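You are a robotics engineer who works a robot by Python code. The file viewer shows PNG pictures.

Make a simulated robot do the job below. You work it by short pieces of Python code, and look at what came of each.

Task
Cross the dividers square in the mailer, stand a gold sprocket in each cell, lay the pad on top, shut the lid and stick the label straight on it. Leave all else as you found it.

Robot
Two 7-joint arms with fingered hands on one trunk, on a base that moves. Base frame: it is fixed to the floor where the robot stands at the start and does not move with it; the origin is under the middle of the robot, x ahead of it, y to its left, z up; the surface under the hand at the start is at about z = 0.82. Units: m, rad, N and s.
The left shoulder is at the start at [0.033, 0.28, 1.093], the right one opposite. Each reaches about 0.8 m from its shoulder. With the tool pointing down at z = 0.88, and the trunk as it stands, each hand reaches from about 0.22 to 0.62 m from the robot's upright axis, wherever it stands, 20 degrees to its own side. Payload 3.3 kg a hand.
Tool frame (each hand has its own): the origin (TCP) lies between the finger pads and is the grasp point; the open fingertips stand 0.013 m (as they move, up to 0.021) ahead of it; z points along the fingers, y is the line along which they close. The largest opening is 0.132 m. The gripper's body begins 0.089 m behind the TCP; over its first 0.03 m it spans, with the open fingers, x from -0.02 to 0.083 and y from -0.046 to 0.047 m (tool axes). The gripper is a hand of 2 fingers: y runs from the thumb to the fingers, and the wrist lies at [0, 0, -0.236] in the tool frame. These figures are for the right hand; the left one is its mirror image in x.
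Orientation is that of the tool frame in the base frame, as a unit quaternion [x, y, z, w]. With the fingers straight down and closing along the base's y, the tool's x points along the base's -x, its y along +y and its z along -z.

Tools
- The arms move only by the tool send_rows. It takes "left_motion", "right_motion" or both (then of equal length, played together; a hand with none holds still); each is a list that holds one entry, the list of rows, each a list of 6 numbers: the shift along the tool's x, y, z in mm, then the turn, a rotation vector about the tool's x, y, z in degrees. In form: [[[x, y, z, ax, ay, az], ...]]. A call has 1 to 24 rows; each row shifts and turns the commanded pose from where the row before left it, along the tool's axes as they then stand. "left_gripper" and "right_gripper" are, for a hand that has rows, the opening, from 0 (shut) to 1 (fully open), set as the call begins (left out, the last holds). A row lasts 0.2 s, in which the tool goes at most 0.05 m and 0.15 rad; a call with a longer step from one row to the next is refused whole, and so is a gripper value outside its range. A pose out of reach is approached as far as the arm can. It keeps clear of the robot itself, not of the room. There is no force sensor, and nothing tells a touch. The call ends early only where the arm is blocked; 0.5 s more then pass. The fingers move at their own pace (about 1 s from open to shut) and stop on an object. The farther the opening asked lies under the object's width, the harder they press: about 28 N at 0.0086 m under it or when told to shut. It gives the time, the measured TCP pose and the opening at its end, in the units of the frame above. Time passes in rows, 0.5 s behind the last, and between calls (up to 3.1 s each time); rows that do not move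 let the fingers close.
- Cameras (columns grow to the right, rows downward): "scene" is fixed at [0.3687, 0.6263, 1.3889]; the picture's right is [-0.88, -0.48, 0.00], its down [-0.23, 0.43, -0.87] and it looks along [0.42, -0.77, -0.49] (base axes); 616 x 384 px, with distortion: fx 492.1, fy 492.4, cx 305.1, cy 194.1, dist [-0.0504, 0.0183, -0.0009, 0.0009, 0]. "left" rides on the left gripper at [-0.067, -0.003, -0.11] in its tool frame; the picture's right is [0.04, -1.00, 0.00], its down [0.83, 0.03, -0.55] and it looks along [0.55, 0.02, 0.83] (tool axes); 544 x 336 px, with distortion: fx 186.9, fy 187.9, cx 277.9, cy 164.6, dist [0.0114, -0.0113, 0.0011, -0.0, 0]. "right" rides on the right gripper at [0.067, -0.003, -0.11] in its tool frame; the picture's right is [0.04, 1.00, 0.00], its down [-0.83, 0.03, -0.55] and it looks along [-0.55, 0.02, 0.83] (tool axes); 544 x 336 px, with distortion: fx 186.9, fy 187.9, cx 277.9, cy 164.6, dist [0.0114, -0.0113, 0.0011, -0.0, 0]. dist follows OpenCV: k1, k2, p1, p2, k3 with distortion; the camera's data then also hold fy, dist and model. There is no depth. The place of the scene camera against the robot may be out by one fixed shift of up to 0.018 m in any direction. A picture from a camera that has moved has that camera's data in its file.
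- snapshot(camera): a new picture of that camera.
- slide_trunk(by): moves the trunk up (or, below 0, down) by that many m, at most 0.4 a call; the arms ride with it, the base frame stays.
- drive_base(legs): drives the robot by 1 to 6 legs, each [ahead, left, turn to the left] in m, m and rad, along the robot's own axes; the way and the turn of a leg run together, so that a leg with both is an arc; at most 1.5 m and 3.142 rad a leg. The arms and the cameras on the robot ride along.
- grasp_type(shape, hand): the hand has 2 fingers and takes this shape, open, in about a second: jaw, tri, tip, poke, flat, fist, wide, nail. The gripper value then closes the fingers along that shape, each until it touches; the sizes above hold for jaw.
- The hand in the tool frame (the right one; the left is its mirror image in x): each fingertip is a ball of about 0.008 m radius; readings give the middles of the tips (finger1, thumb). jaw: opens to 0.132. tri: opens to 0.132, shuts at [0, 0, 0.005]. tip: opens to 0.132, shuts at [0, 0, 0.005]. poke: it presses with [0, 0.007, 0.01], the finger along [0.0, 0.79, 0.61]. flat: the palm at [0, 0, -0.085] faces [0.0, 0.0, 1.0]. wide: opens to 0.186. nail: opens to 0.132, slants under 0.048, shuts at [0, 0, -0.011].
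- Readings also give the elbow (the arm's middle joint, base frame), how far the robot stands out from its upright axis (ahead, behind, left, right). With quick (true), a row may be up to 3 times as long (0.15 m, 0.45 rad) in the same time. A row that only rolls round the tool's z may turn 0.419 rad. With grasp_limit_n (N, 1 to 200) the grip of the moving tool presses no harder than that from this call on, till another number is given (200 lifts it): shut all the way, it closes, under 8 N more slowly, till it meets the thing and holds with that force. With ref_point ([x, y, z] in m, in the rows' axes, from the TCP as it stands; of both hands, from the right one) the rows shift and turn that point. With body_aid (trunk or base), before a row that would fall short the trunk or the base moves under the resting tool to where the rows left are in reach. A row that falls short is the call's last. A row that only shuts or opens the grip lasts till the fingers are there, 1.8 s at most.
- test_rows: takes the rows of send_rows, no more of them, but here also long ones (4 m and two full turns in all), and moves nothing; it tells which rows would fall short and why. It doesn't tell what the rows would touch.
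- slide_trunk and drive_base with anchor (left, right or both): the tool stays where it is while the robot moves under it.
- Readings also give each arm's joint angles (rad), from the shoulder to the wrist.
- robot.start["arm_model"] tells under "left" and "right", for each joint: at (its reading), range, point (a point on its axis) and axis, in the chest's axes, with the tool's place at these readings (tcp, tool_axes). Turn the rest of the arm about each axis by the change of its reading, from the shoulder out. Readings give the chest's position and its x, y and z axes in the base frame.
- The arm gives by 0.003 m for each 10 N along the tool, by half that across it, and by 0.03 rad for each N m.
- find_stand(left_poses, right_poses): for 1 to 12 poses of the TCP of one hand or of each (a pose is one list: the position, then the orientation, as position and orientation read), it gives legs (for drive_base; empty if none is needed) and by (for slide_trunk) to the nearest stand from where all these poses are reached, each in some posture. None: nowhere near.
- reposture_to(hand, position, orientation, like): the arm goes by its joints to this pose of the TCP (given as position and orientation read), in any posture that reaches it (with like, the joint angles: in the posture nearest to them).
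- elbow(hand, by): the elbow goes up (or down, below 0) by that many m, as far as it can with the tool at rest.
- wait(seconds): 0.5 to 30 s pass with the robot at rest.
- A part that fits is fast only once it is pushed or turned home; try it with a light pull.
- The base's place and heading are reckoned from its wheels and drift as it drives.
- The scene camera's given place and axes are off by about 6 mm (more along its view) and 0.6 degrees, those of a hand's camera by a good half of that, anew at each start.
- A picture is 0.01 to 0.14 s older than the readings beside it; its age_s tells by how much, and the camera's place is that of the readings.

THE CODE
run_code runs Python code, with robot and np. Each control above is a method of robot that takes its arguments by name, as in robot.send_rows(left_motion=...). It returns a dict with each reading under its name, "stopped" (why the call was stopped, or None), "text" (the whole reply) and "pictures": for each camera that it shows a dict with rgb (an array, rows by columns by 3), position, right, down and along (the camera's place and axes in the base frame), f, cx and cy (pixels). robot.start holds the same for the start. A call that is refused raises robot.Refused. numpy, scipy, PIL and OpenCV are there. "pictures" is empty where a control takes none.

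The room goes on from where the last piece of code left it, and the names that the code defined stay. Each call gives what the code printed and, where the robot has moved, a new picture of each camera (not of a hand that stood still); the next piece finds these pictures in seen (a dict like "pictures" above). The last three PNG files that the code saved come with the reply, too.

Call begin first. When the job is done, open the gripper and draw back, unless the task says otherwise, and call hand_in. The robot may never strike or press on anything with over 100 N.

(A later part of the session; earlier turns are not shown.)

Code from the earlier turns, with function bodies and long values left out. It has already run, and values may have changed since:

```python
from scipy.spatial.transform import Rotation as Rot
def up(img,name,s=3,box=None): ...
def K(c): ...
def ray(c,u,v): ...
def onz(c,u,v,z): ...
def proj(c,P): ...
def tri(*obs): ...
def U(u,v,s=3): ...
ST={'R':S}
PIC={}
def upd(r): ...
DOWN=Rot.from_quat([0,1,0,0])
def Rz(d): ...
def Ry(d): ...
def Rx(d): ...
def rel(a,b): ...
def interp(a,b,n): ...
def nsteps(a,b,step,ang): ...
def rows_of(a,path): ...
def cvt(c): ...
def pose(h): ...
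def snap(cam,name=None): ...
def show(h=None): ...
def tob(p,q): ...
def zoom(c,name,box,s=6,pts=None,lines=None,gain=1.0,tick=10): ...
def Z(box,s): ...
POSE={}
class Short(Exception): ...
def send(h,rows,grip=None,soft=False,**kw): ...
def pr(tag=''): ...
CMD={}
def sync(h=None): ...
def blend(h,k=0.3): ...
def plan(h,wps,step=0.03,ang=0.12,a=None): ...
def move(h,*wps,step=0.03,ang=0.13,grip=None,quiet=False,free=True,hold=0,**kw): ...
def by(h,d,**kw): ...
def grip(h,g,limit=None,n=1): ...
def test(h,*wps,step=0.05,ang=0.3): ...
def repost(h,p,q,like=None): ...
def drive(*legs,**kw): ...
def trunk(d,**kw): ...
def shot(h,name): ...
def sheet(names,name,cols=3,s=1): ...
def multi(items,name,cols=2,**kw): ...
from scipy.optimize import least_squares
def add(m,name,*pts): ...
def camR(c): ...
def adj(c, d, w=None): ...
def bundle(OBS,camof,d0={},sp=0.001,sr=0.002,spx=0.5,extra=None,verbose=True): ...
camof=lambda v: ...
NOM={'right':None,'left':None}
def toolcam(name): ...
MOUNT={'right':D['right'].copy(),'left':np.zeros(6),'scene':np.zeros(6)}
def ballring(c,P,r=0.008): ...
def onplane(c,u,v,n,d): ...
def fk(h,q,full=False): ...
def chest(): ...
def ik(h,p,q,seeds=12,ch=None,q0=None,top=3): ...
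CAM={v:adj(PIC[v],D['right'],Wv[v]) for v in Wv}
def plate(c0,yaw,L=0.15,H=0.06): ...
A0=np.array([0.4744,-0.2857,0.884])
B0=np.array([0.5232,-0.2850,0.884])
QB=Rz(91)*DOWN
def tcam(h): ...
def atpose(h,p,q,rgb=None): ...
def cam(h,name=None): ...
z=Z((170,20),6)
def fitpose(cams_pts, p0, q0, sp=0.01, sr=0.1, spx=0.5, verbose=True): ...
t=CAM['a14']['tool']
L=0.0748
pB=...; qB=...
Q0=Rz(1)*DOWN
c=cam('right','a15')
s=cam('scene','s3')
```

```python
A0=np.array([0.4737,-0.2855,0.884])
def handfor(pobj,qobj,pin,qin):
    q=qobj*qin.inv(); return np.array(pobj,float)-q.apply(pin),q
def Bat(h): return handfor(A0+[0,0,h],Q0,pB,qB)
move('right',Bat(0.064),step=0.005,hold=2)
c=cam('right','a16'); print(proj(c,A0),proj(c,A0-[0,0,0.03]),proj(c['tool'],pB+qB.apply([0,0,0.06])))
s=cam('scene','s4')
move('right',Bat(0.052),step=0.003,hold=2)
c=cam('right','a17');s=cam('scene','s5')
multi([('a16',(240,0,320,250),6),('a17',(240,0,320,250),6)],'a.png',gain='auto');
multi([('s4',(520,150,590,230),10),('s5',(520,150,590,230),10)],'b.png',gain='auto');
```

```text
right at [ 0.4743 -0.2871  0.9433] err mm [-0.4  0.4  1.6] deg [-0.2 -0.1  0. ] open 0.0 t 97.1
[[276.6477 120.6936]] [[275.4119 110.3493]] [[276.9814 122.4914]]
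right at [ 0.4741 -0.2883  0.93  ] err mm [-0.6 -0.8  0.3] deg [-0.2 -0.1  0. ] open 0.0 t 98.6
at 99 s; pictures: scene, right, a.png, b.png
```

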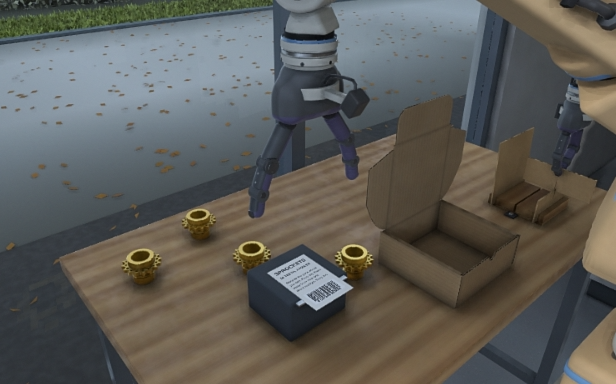

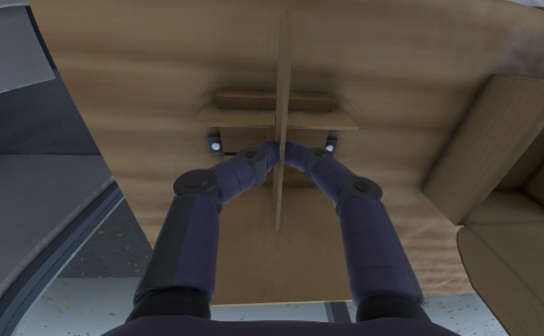

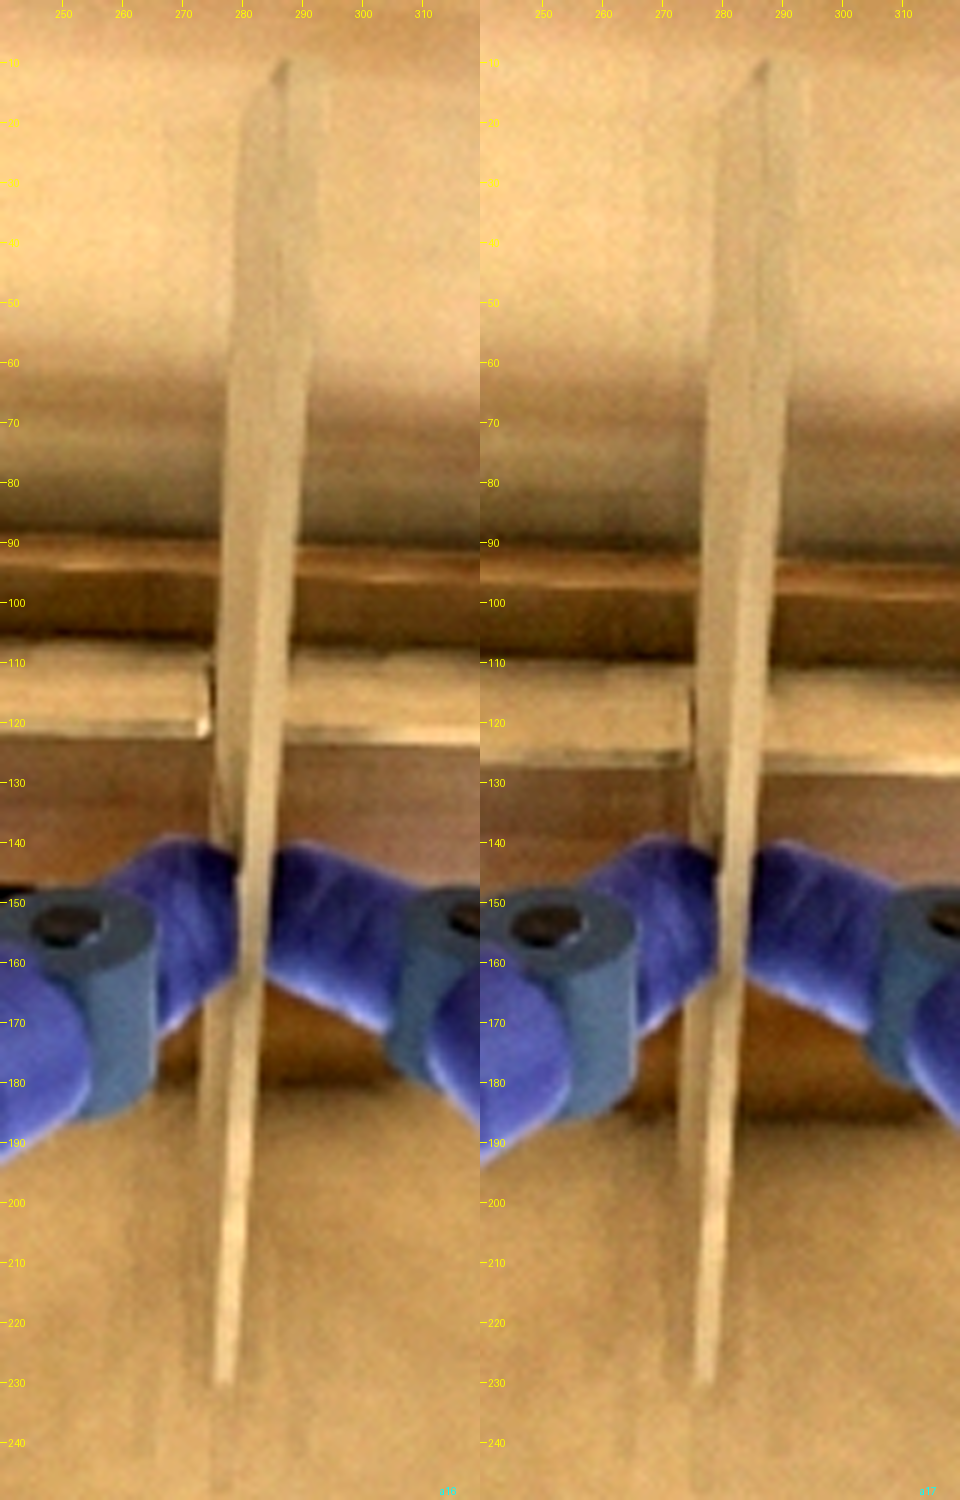

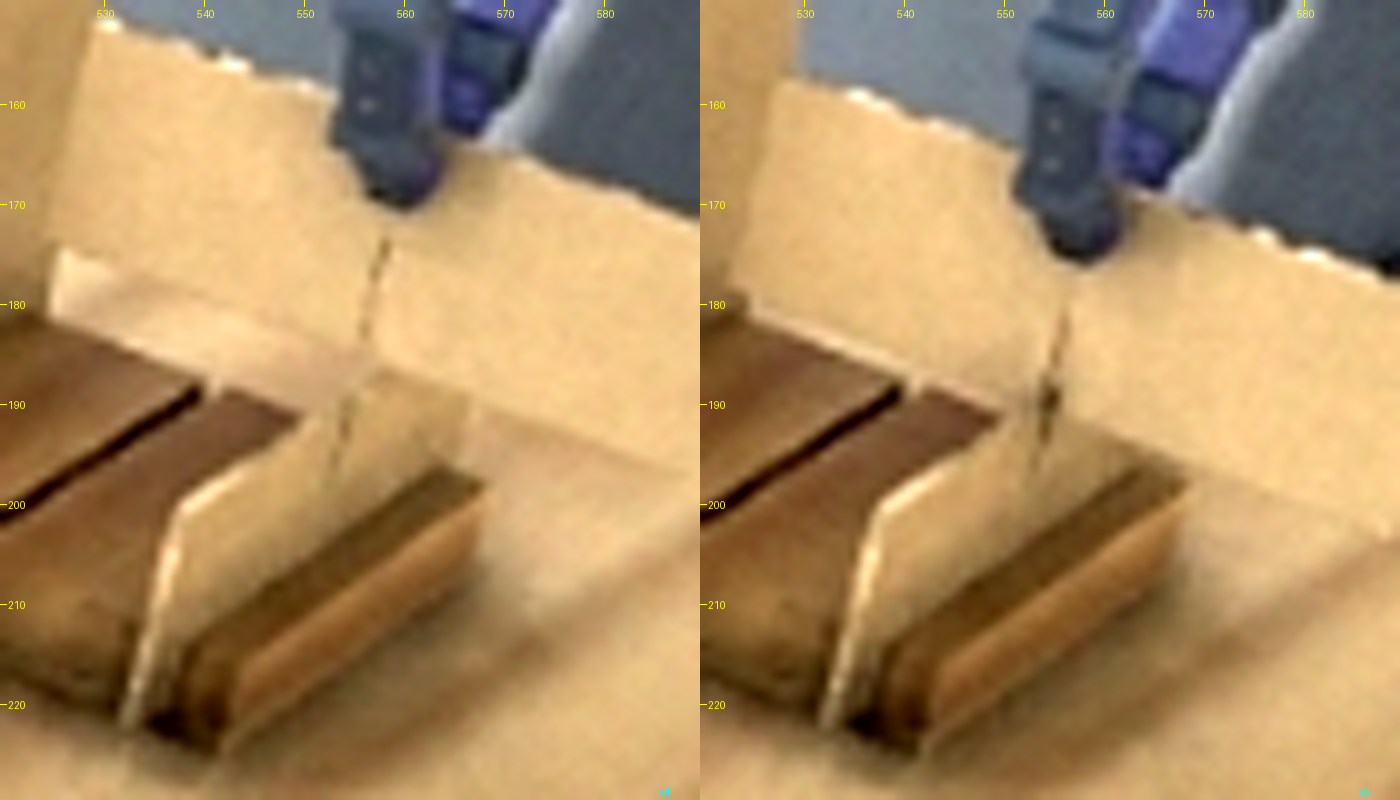

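```python
move('right',Bat(0.036),step=0.003,hold=2)
c=cam('right','a16');s=cam('scene','s4')
move('right',Bat(0.025),step=0.002,hold=2,free=False)
c=cam('right','a17');s=cam('scene','s5')
multi([('a16',(180,0,380,250),4),('a17',(180,0,380,250),4)],'a.png',gain='auto');
multi([('s4',(510,150,600,230),8),('s5',(510,150,600,230),8)],'b.png',gain='auto');
```

```text
right at [ 0.4736 -0.2868  0.9137] err mm [-1.1  0.7  0. ] deg [0.1 0.4 0.2] open 0.0 t 100.3
right at [ 0.4757 -0.288   0.9024] err mm [ 1.  -0.5 -0.3] deg [ 0.  -0.2  0.1] open 0.0 t 102.3
at 102 s; pictures: scene, right, a.png, b.png
```

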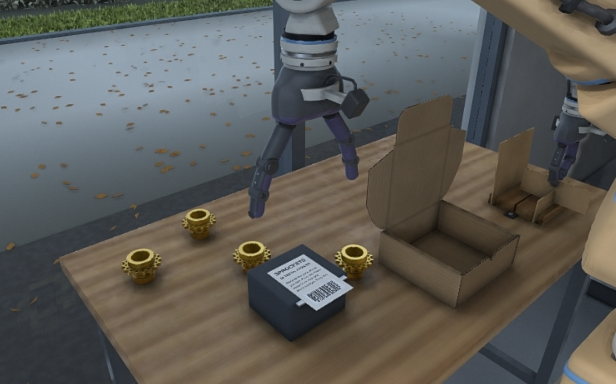

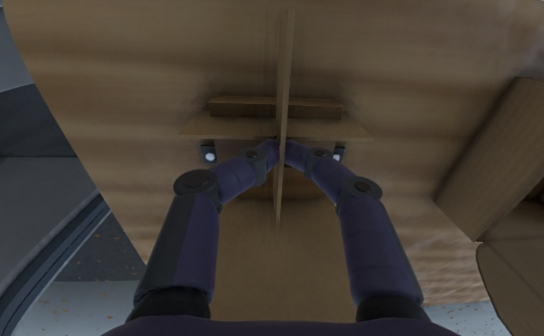

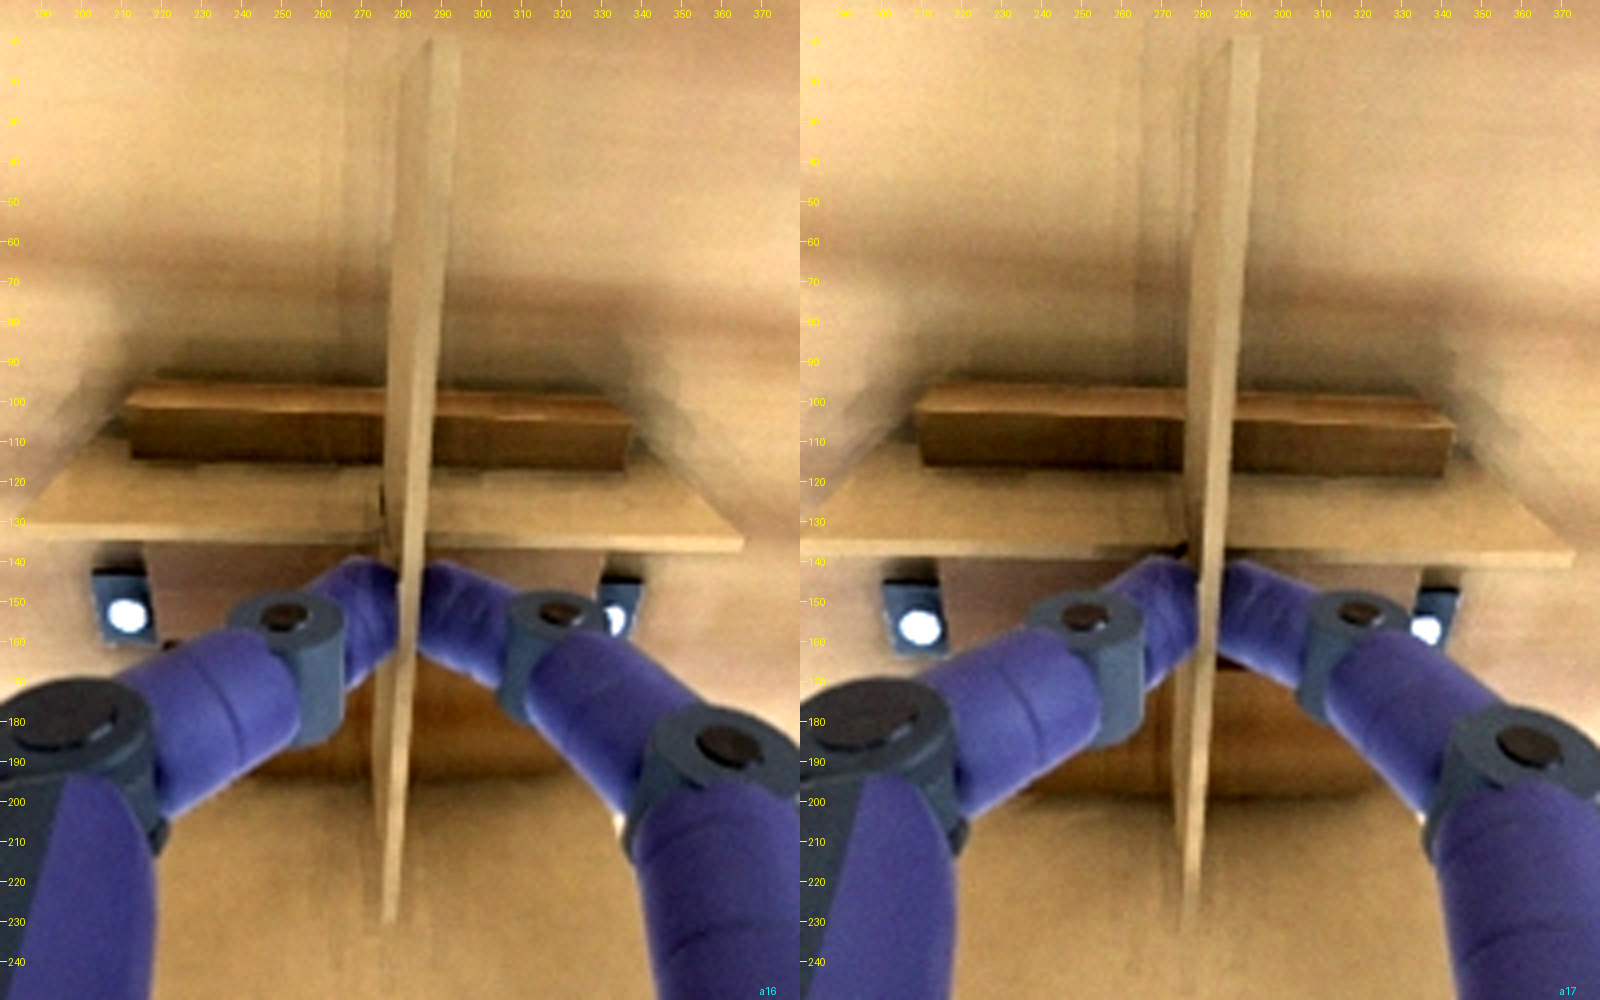

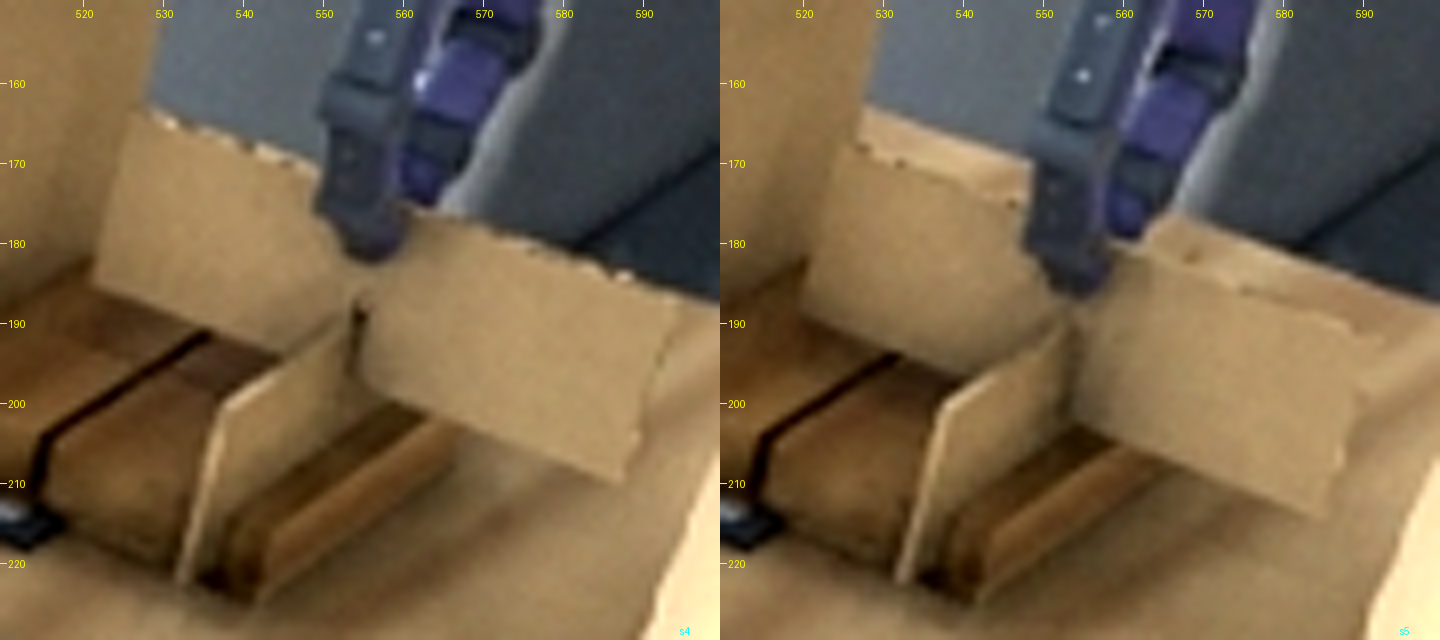

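```python
move('right',Bat(0.0225),step=0.002,hold=1,free=False)
grip('right',0.15,n=2)
by('right',[0,0,0.04],step=0.012)
c=cam('right','a16');s=cam('scene','s4')
QA=Rx(20)*Rz(91)*DOWN
move('right',([0.4735,-0.315,0.945],Rz(91)*DOWN),([0.4735,-0.32,0.93],QA),hold=1)
c=cam('right','a17')
multi([('a16',(180,40,380,250),4),('a17',(180,40,380,250),4)],'a.png',gain='auto');
zoom(s,'b.png',(480,120,616,240),8,gain='auto');
test('right',([0.4735,-0.305,0.875],QA),([0.4735,-0.305,0.98],QA),([0.4735,-0.10,0.98],QA),([0.50,0.025,0.98],QA),([0.51,0.025,0.878],QA))
```

```text
right at [ 0.4752 -0.2877  0.8991] err mm [ 0.4 -0.2 -1.1] deg [ 0.1 -0.1  0. ] open 0.0 t 102.9
right open 0.0214 tips [[0.0, 0.0185, 0.0052], [-0.0004, -0.0194, 0.0045]]
right at [ 0.4746 -0.2893  0.9392] err mm [-0.1 -1.8 -1. ] deg [ 0.2 -0.3  0. ] open 0.0214 t 105.3
right at [ 0.4742 -0.3229  0.9306] err mm [ 0.7 -2.9  0.6] deg [0.2 0.1 0.4] open 0.0214 t 108.9
every row is in reach
at 109 s; pictures: scene, right, a.png, b.png
```

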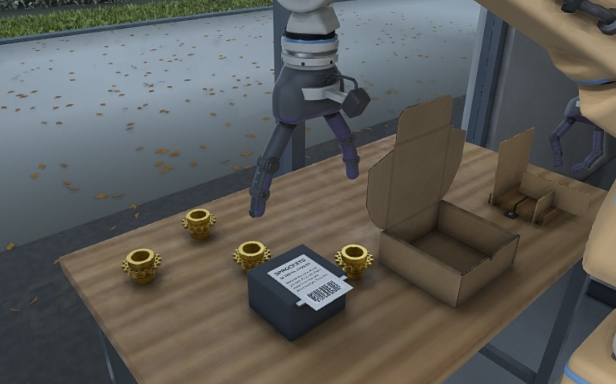

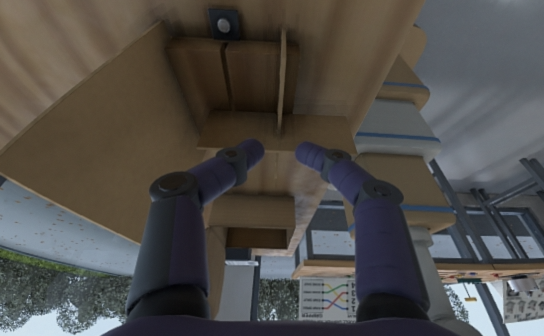

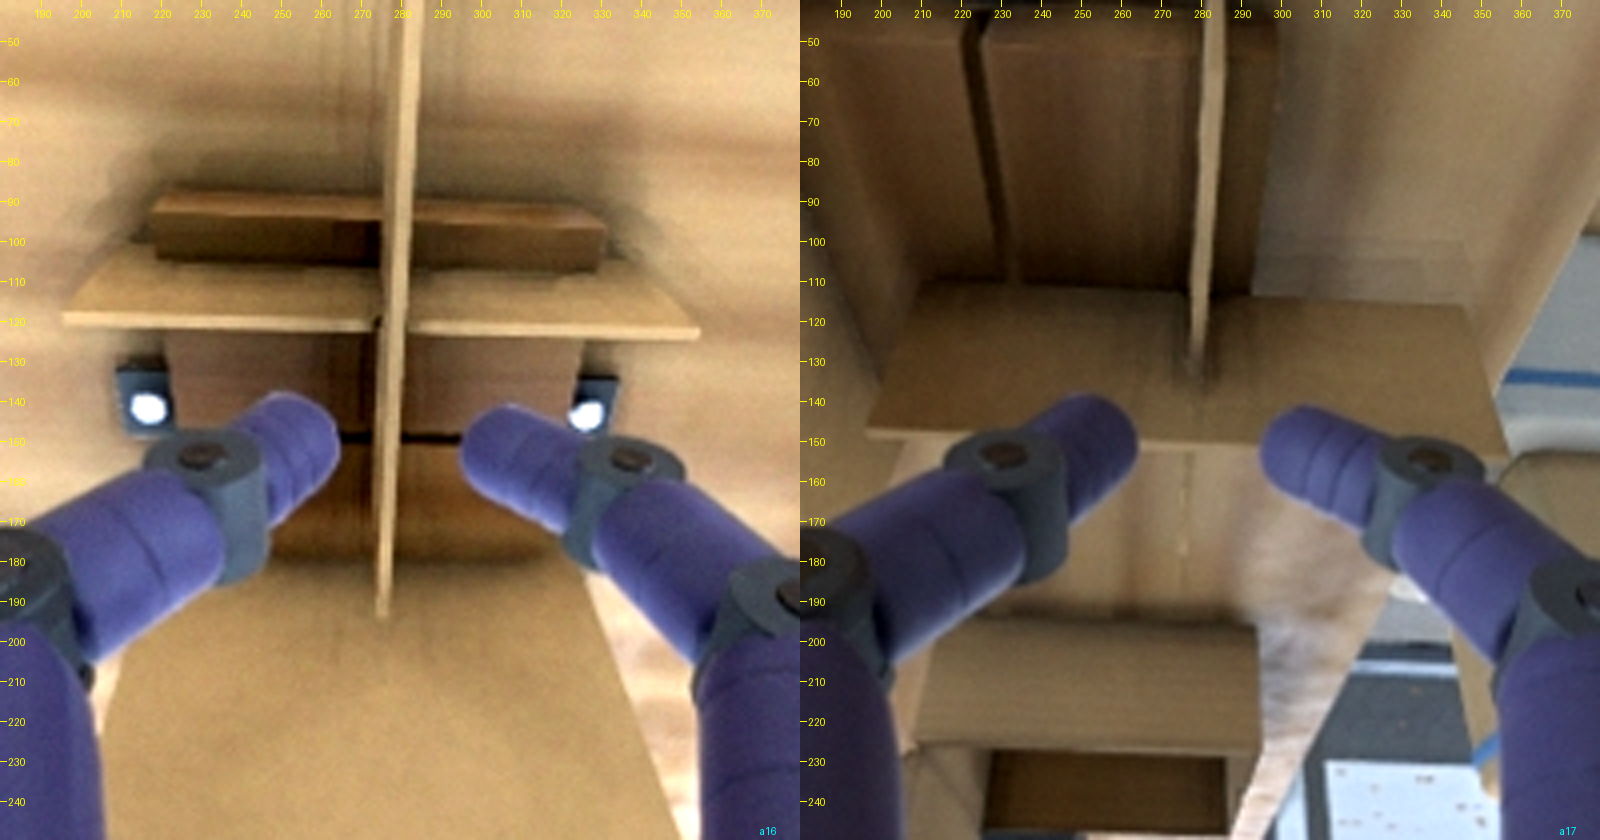

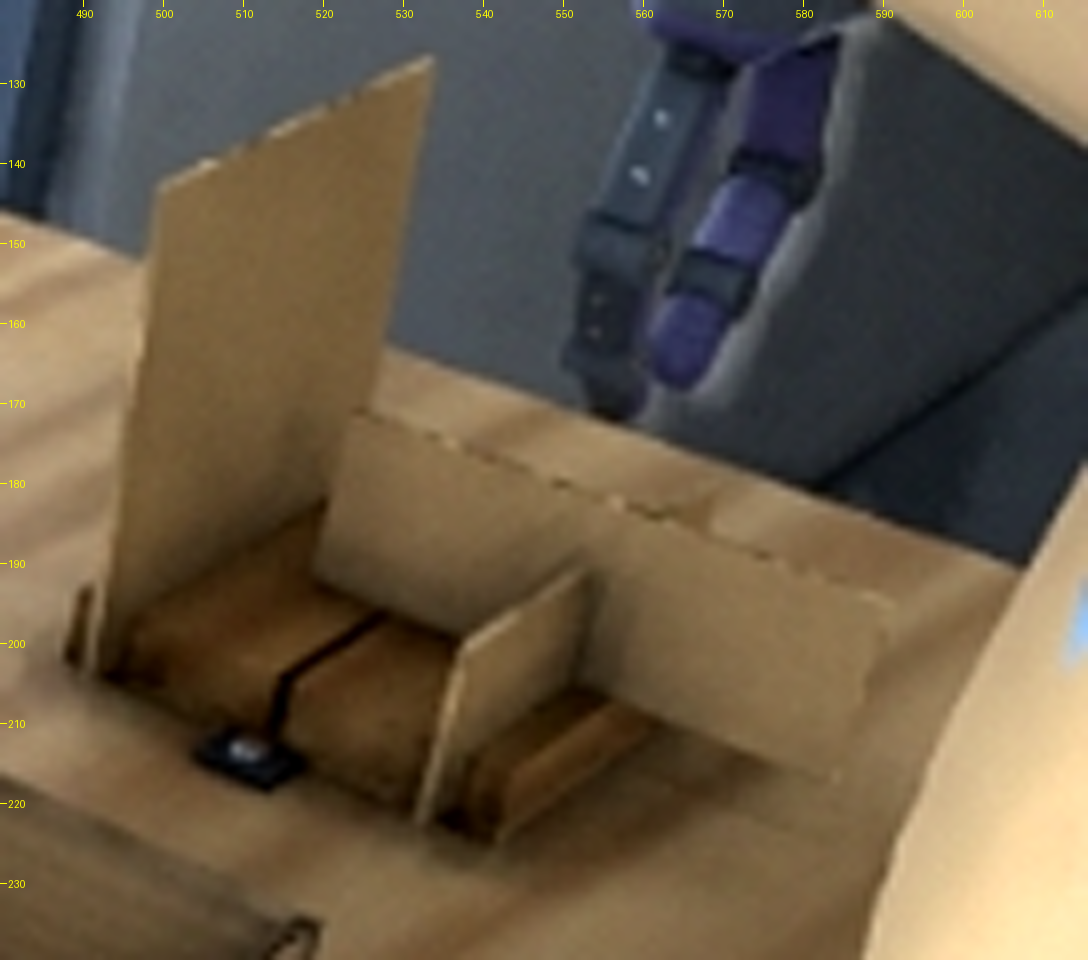

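```python
move('right',([0.475,-0.312,0.90],QA),([0.475,-0.305,0.878],QA),step=0.008,hold=1)
c=cam('right','a16')
grip('right',0.0,n=2)
c=cam('right','a17')
by('right',[0,0,0.014],step=0.003,hold=1,free=False)
c=cam('right','a18');s=cam('scene','s4')
by('right',[0,0,0.016],step=0.003,hold=1,free=False)
c=cam('right','a19');s=cam('scene','s5')
multi([(k,(160,0,400,220),3) for k in ('a16','a17','a18','a19')],'a.png',gain='auto');
multi([('s4',(500,140,610,235),7),('s5',(500,140,610,235),7)],'b.png',gain='auto');
```

```text
right at [ 0.4745 -0.3044  0.8778] err mm [-0.5  0.6 -0.2] deg [0.2 0.2 0.2] open 0.0214 t 110.7
right open 0.001 tips [[0.0002, 0.0087, 0.0041], [0.0004, -0.0048, 0.0029]]
right at [ 0.4744 -0.305   0.8914] err mm [-0.5 -0.2 -0.5] deg [ 0.2 -0.   0.1] open 0.0009 t 113.6
right at [ 0.4763 -0.3037  0.907 ] err mm [ 1.4  1.1 -0.9] deg [ 0.2 -0.   0.1] open 0.001 t 115.1
at 115 s; pictures: scene, right, a.png, b.png
```

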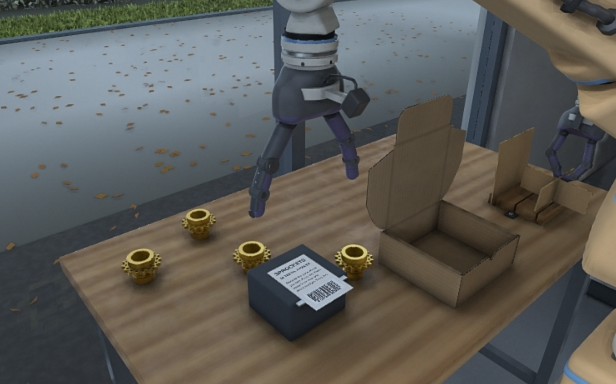

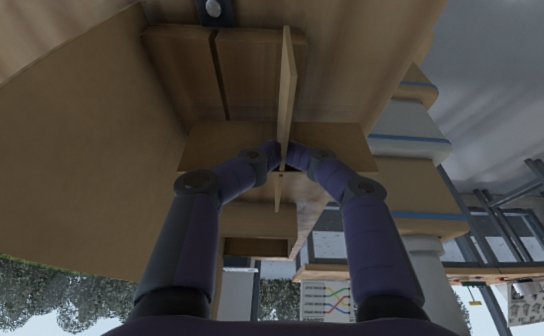

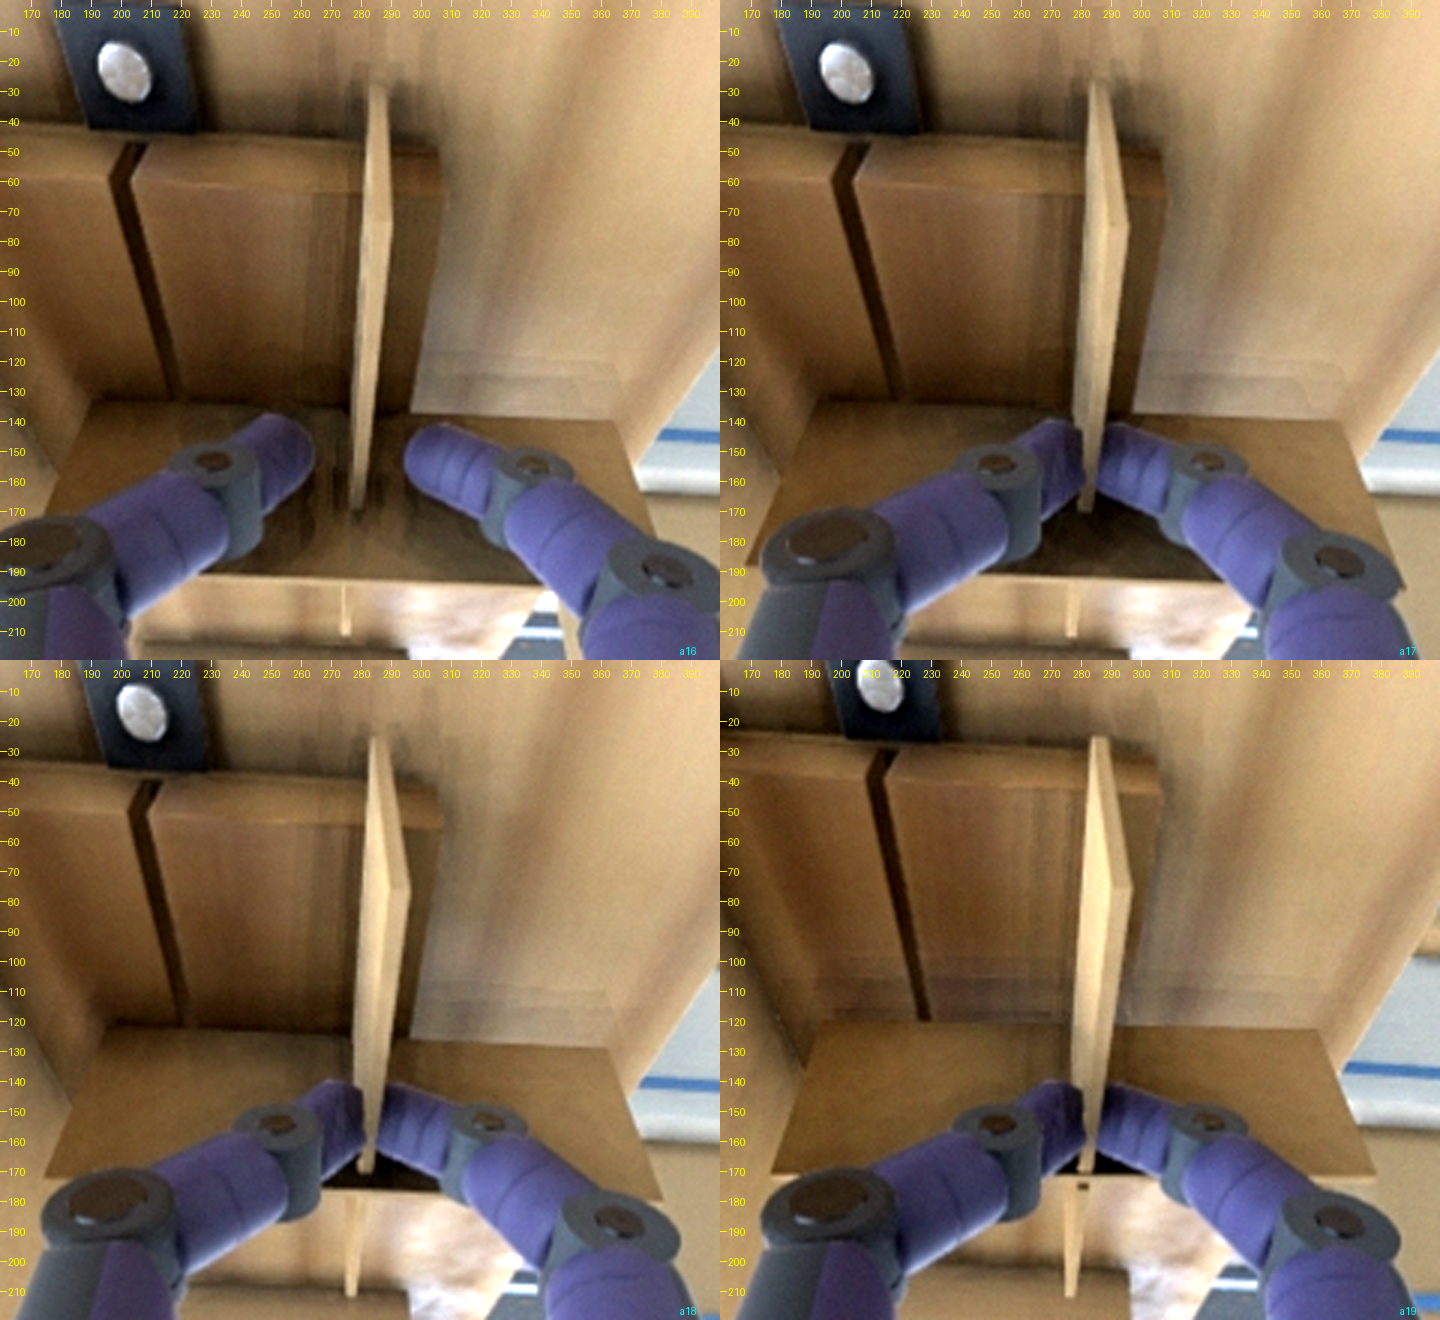

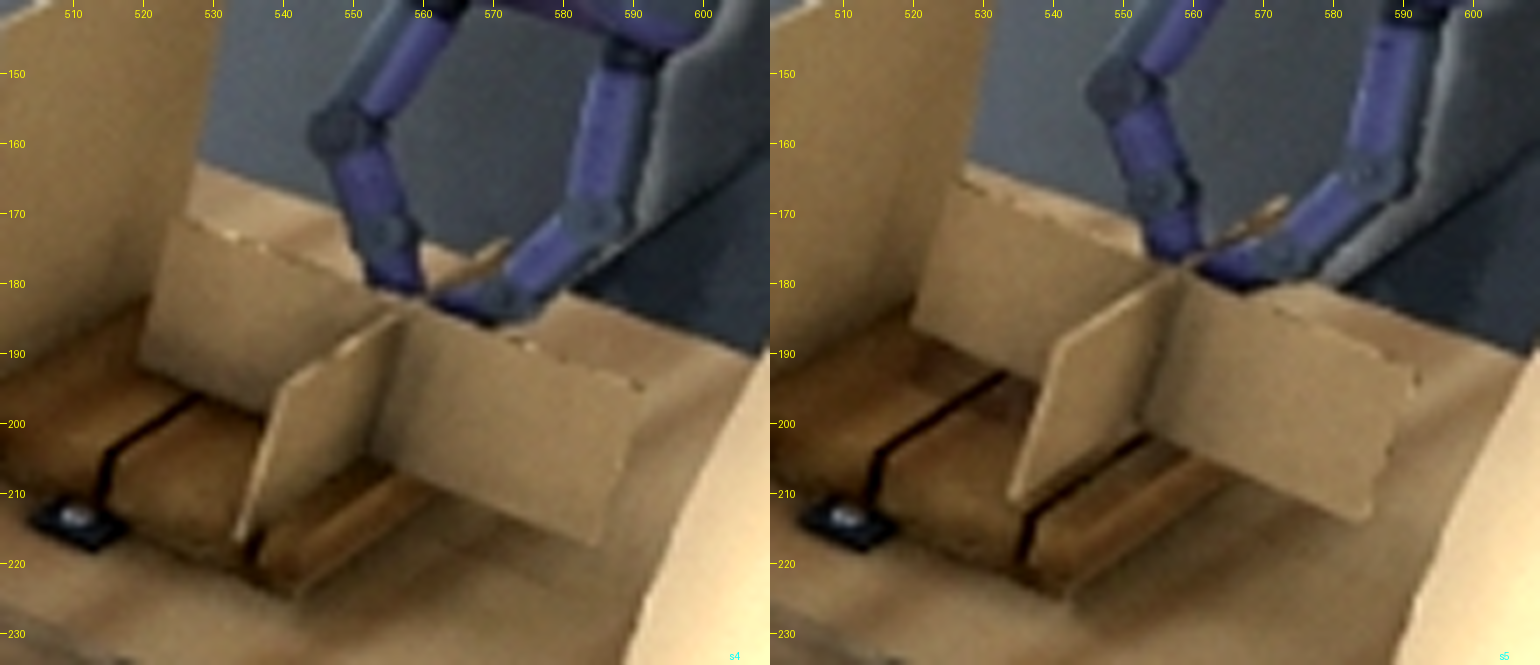

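```python
m=multi([(k,(160,0,400,220),3) for k in ('a16','a17','a18','a19')],'tmp.jpg')
uv=lambda *p:m(*p)[1:]
t=CAM['a19']['tool']; p,q=CMD['right']
ptsA=[(t,[0,-L,0],uv(1121,888)),(t,[0,-L,-0.06],uv(1098,738)),(t,[0,L,0],uv(1071,1297))]
ptsB=[(t,[L,0,0],uv(770,1173)),(t,[-L,0,0],uv(1377,1177)),(t,[L,-0.0015,-0.06],uv(822,1020)),(t,[-L,-0.0015,-0.06],uv(1318,1029))]
p0_,q0_=q.inv().apply(A0+[0,0,0.03]-p),q.inv()*Rz(1)
pA_,qA_=fitpose(ptsA,p0_,q0_,sp=0.002); pB_,qB_=fitpose(ptsB,p0_,q0_,sp=0.002)
pC,qC=fitpose(ptsA+ptsB,p0_,q0_,sp=0.002)
for a,b in ((pA_,qA_),(pB_,qB_),(pC,qC)): print(p+q.apply(a),np.degrees((q*b).as_rotvec()))
BOXC=np.array([0.507,0.0445,0.0]); BOXY=1.0
def Cat(x,y,z): return handfor([x,y,z],Rz(BOXY),pC,qC)
move('right',Cat(0.47,-0.2855,0.98),step=0.012)
move('right',Cat(0.48,-0.10,0.98),Cat(0.505,0.0445,0.98),step=0.02,hold=1)
move('right',Cat(0.507,0.0445,0.962),step=0.01,hold=2)
c=cam('right','a20');s=cam('scene','s4')
def boxlines(cx,cy,yaw,z0=0.824,z1=0.894,hx=0.0825,hy=0.0835):
    R=Rz(yaw); f=lambda x,y,z:np.array([cx,cy,0])+R.apply([x,y,z])
    return [[f(-hx,-hy,z),f(hx,-hy,z),f(hx,hy,z),f(-hx,hy,z),f(-hx,-hy,z)] for z in (z0+0.003,z1)]
zoom(c,'a.png',(130,0,430,240),5,lines=boxlines(0.507,0.0445,1),gain='auto');
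zoom(s,'b.png',(350,150,550,320),6,gain='auto');
```

```text
res px [-0.1  0.1  0.  -0.1 -0.1  0.2] shift mm [1.4 2.8 2.4] rot deg [ 2.88 -0.57 -0.39]
res px [-1.2  1.   0.9  0.8  2.6 -1.  -2.4 -1.1] shift mm [ 4.3  1.5 -0.6] rot deg [ 2.1  -4.1  -0.98]
res px [-0.1 -0.8 -0.2 -0.9 -0.4  1.3  1.2  2.6 -0.7  2.3  2.5 -2.5 -2.4 -1.7] shift mm [1.9 2.6 0.8] rot deg [ 2.95 -0.78 -0.35]
[ 0.4709 -0.2861  0.9112] [ 0.5935 -2.8383  0.3793]
[ 0.4723 -0.2897  0.9131] [ 4.1237 -2.2736  1.219 ]
[ 0.4712 -0.287   0.9126] [ 0.8046 -2.8812  0.3166]
right at [ 0.4738 -0.3036  0.9754] err mm [ 0.2 -0.3 -0. ] deg [ 0.  -0.  -0.3] open 0.001 t 116.8
right at [0.5075 0.0273 0.9767] err mm [-1.2  0.6  1.3] deg [-0.  -0.1 -0.3] open 0.001 t 121.6
right at [0.5097 0.0264 0.9575] err mm [-1.  -0.3  0.1] deg [-0.  -0.1 -0.3] open 0.001 t 122.5
at 123 s; pictures: scene, right, a.png, b.png
```

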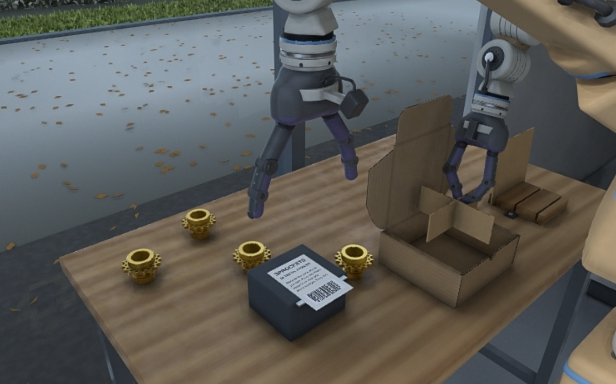

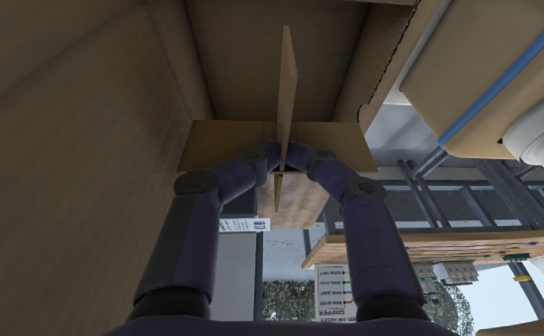

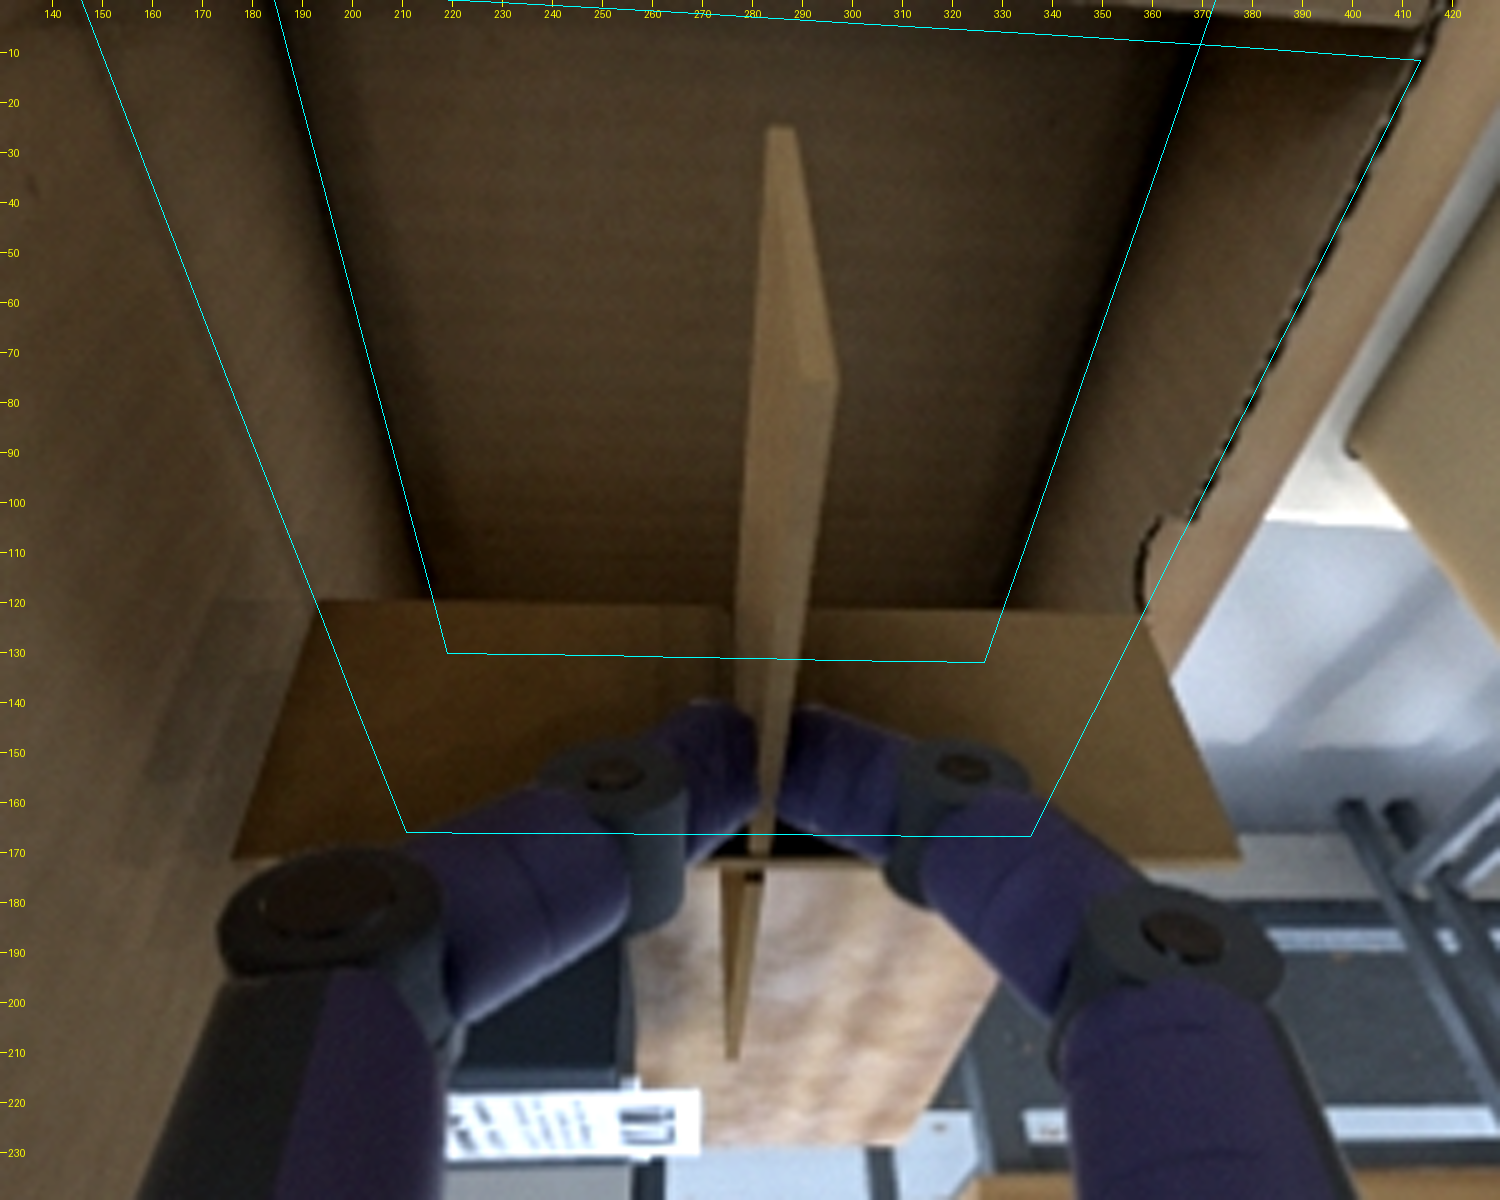

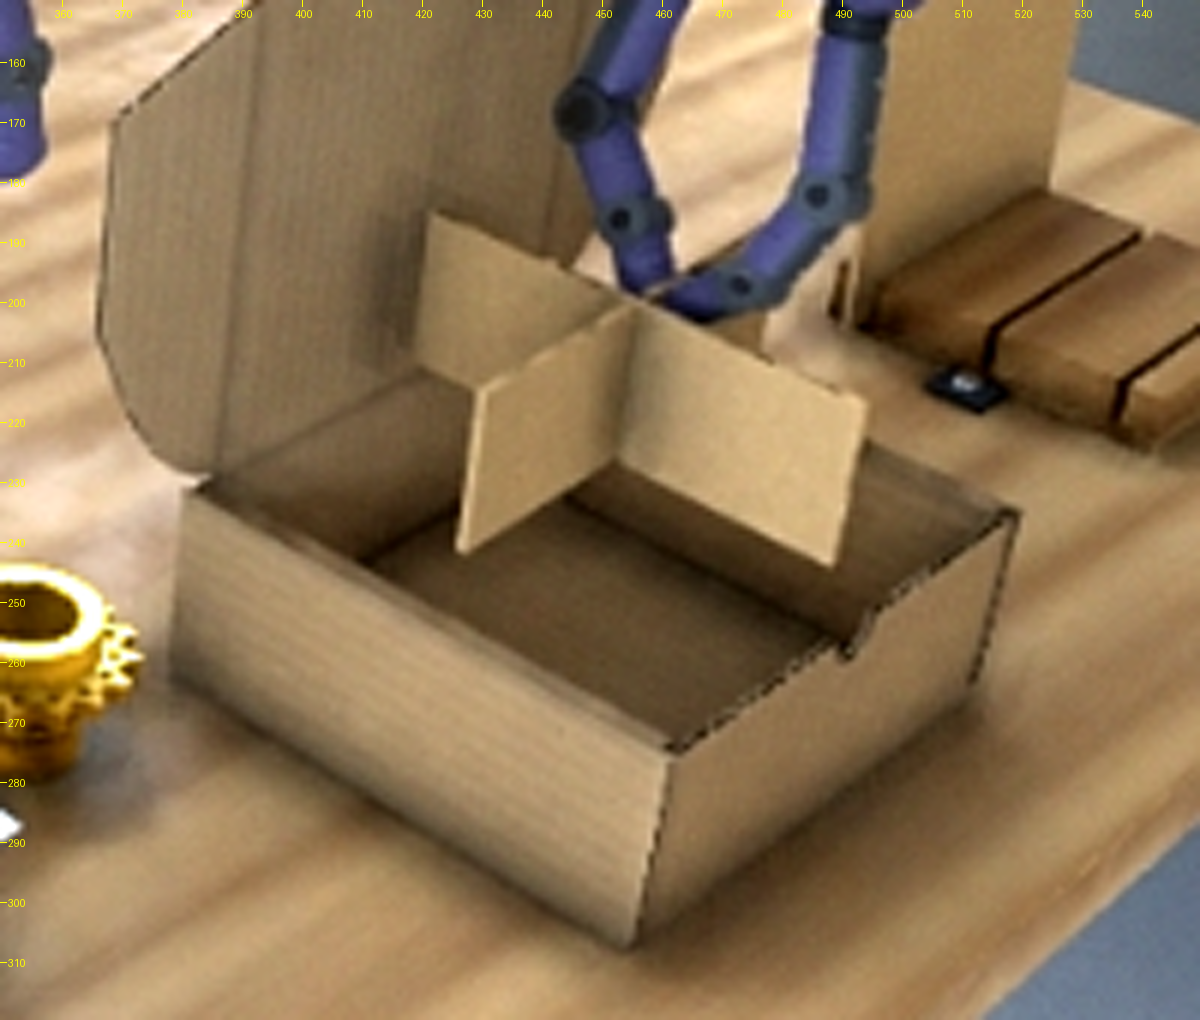

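```python
move('right',Cat(0.5105,0.0445,0.925),step=0.008,hold=1)
move('right',Cat(0.5105,0.0445,0.892),step=0.005,hold=2)
c=cam('right','a21');s=cam('scene','s4')
zoom(c,'a.png',(130,0,430,240),5,lines=boxlines(0.509,0.0445,1,hy=0.0855),gain='auto');
zoom(s,'b.png',(350,150,550,320),6,gain='auto');
```

```text
right at [0.516  0.0277 0.9209] err mm [1.9 1.  0.5] deg [-0.   0.1  0.2] open 0.001 t 124.1
right at [0.5148 0.0268 0.8849] err mm [ 0.6  0.1 -2.5] deg [-0.   0.1  0.2] open 0.001 t 126.0
at 126 s; pictures: scene, right, a.png, b.png
```

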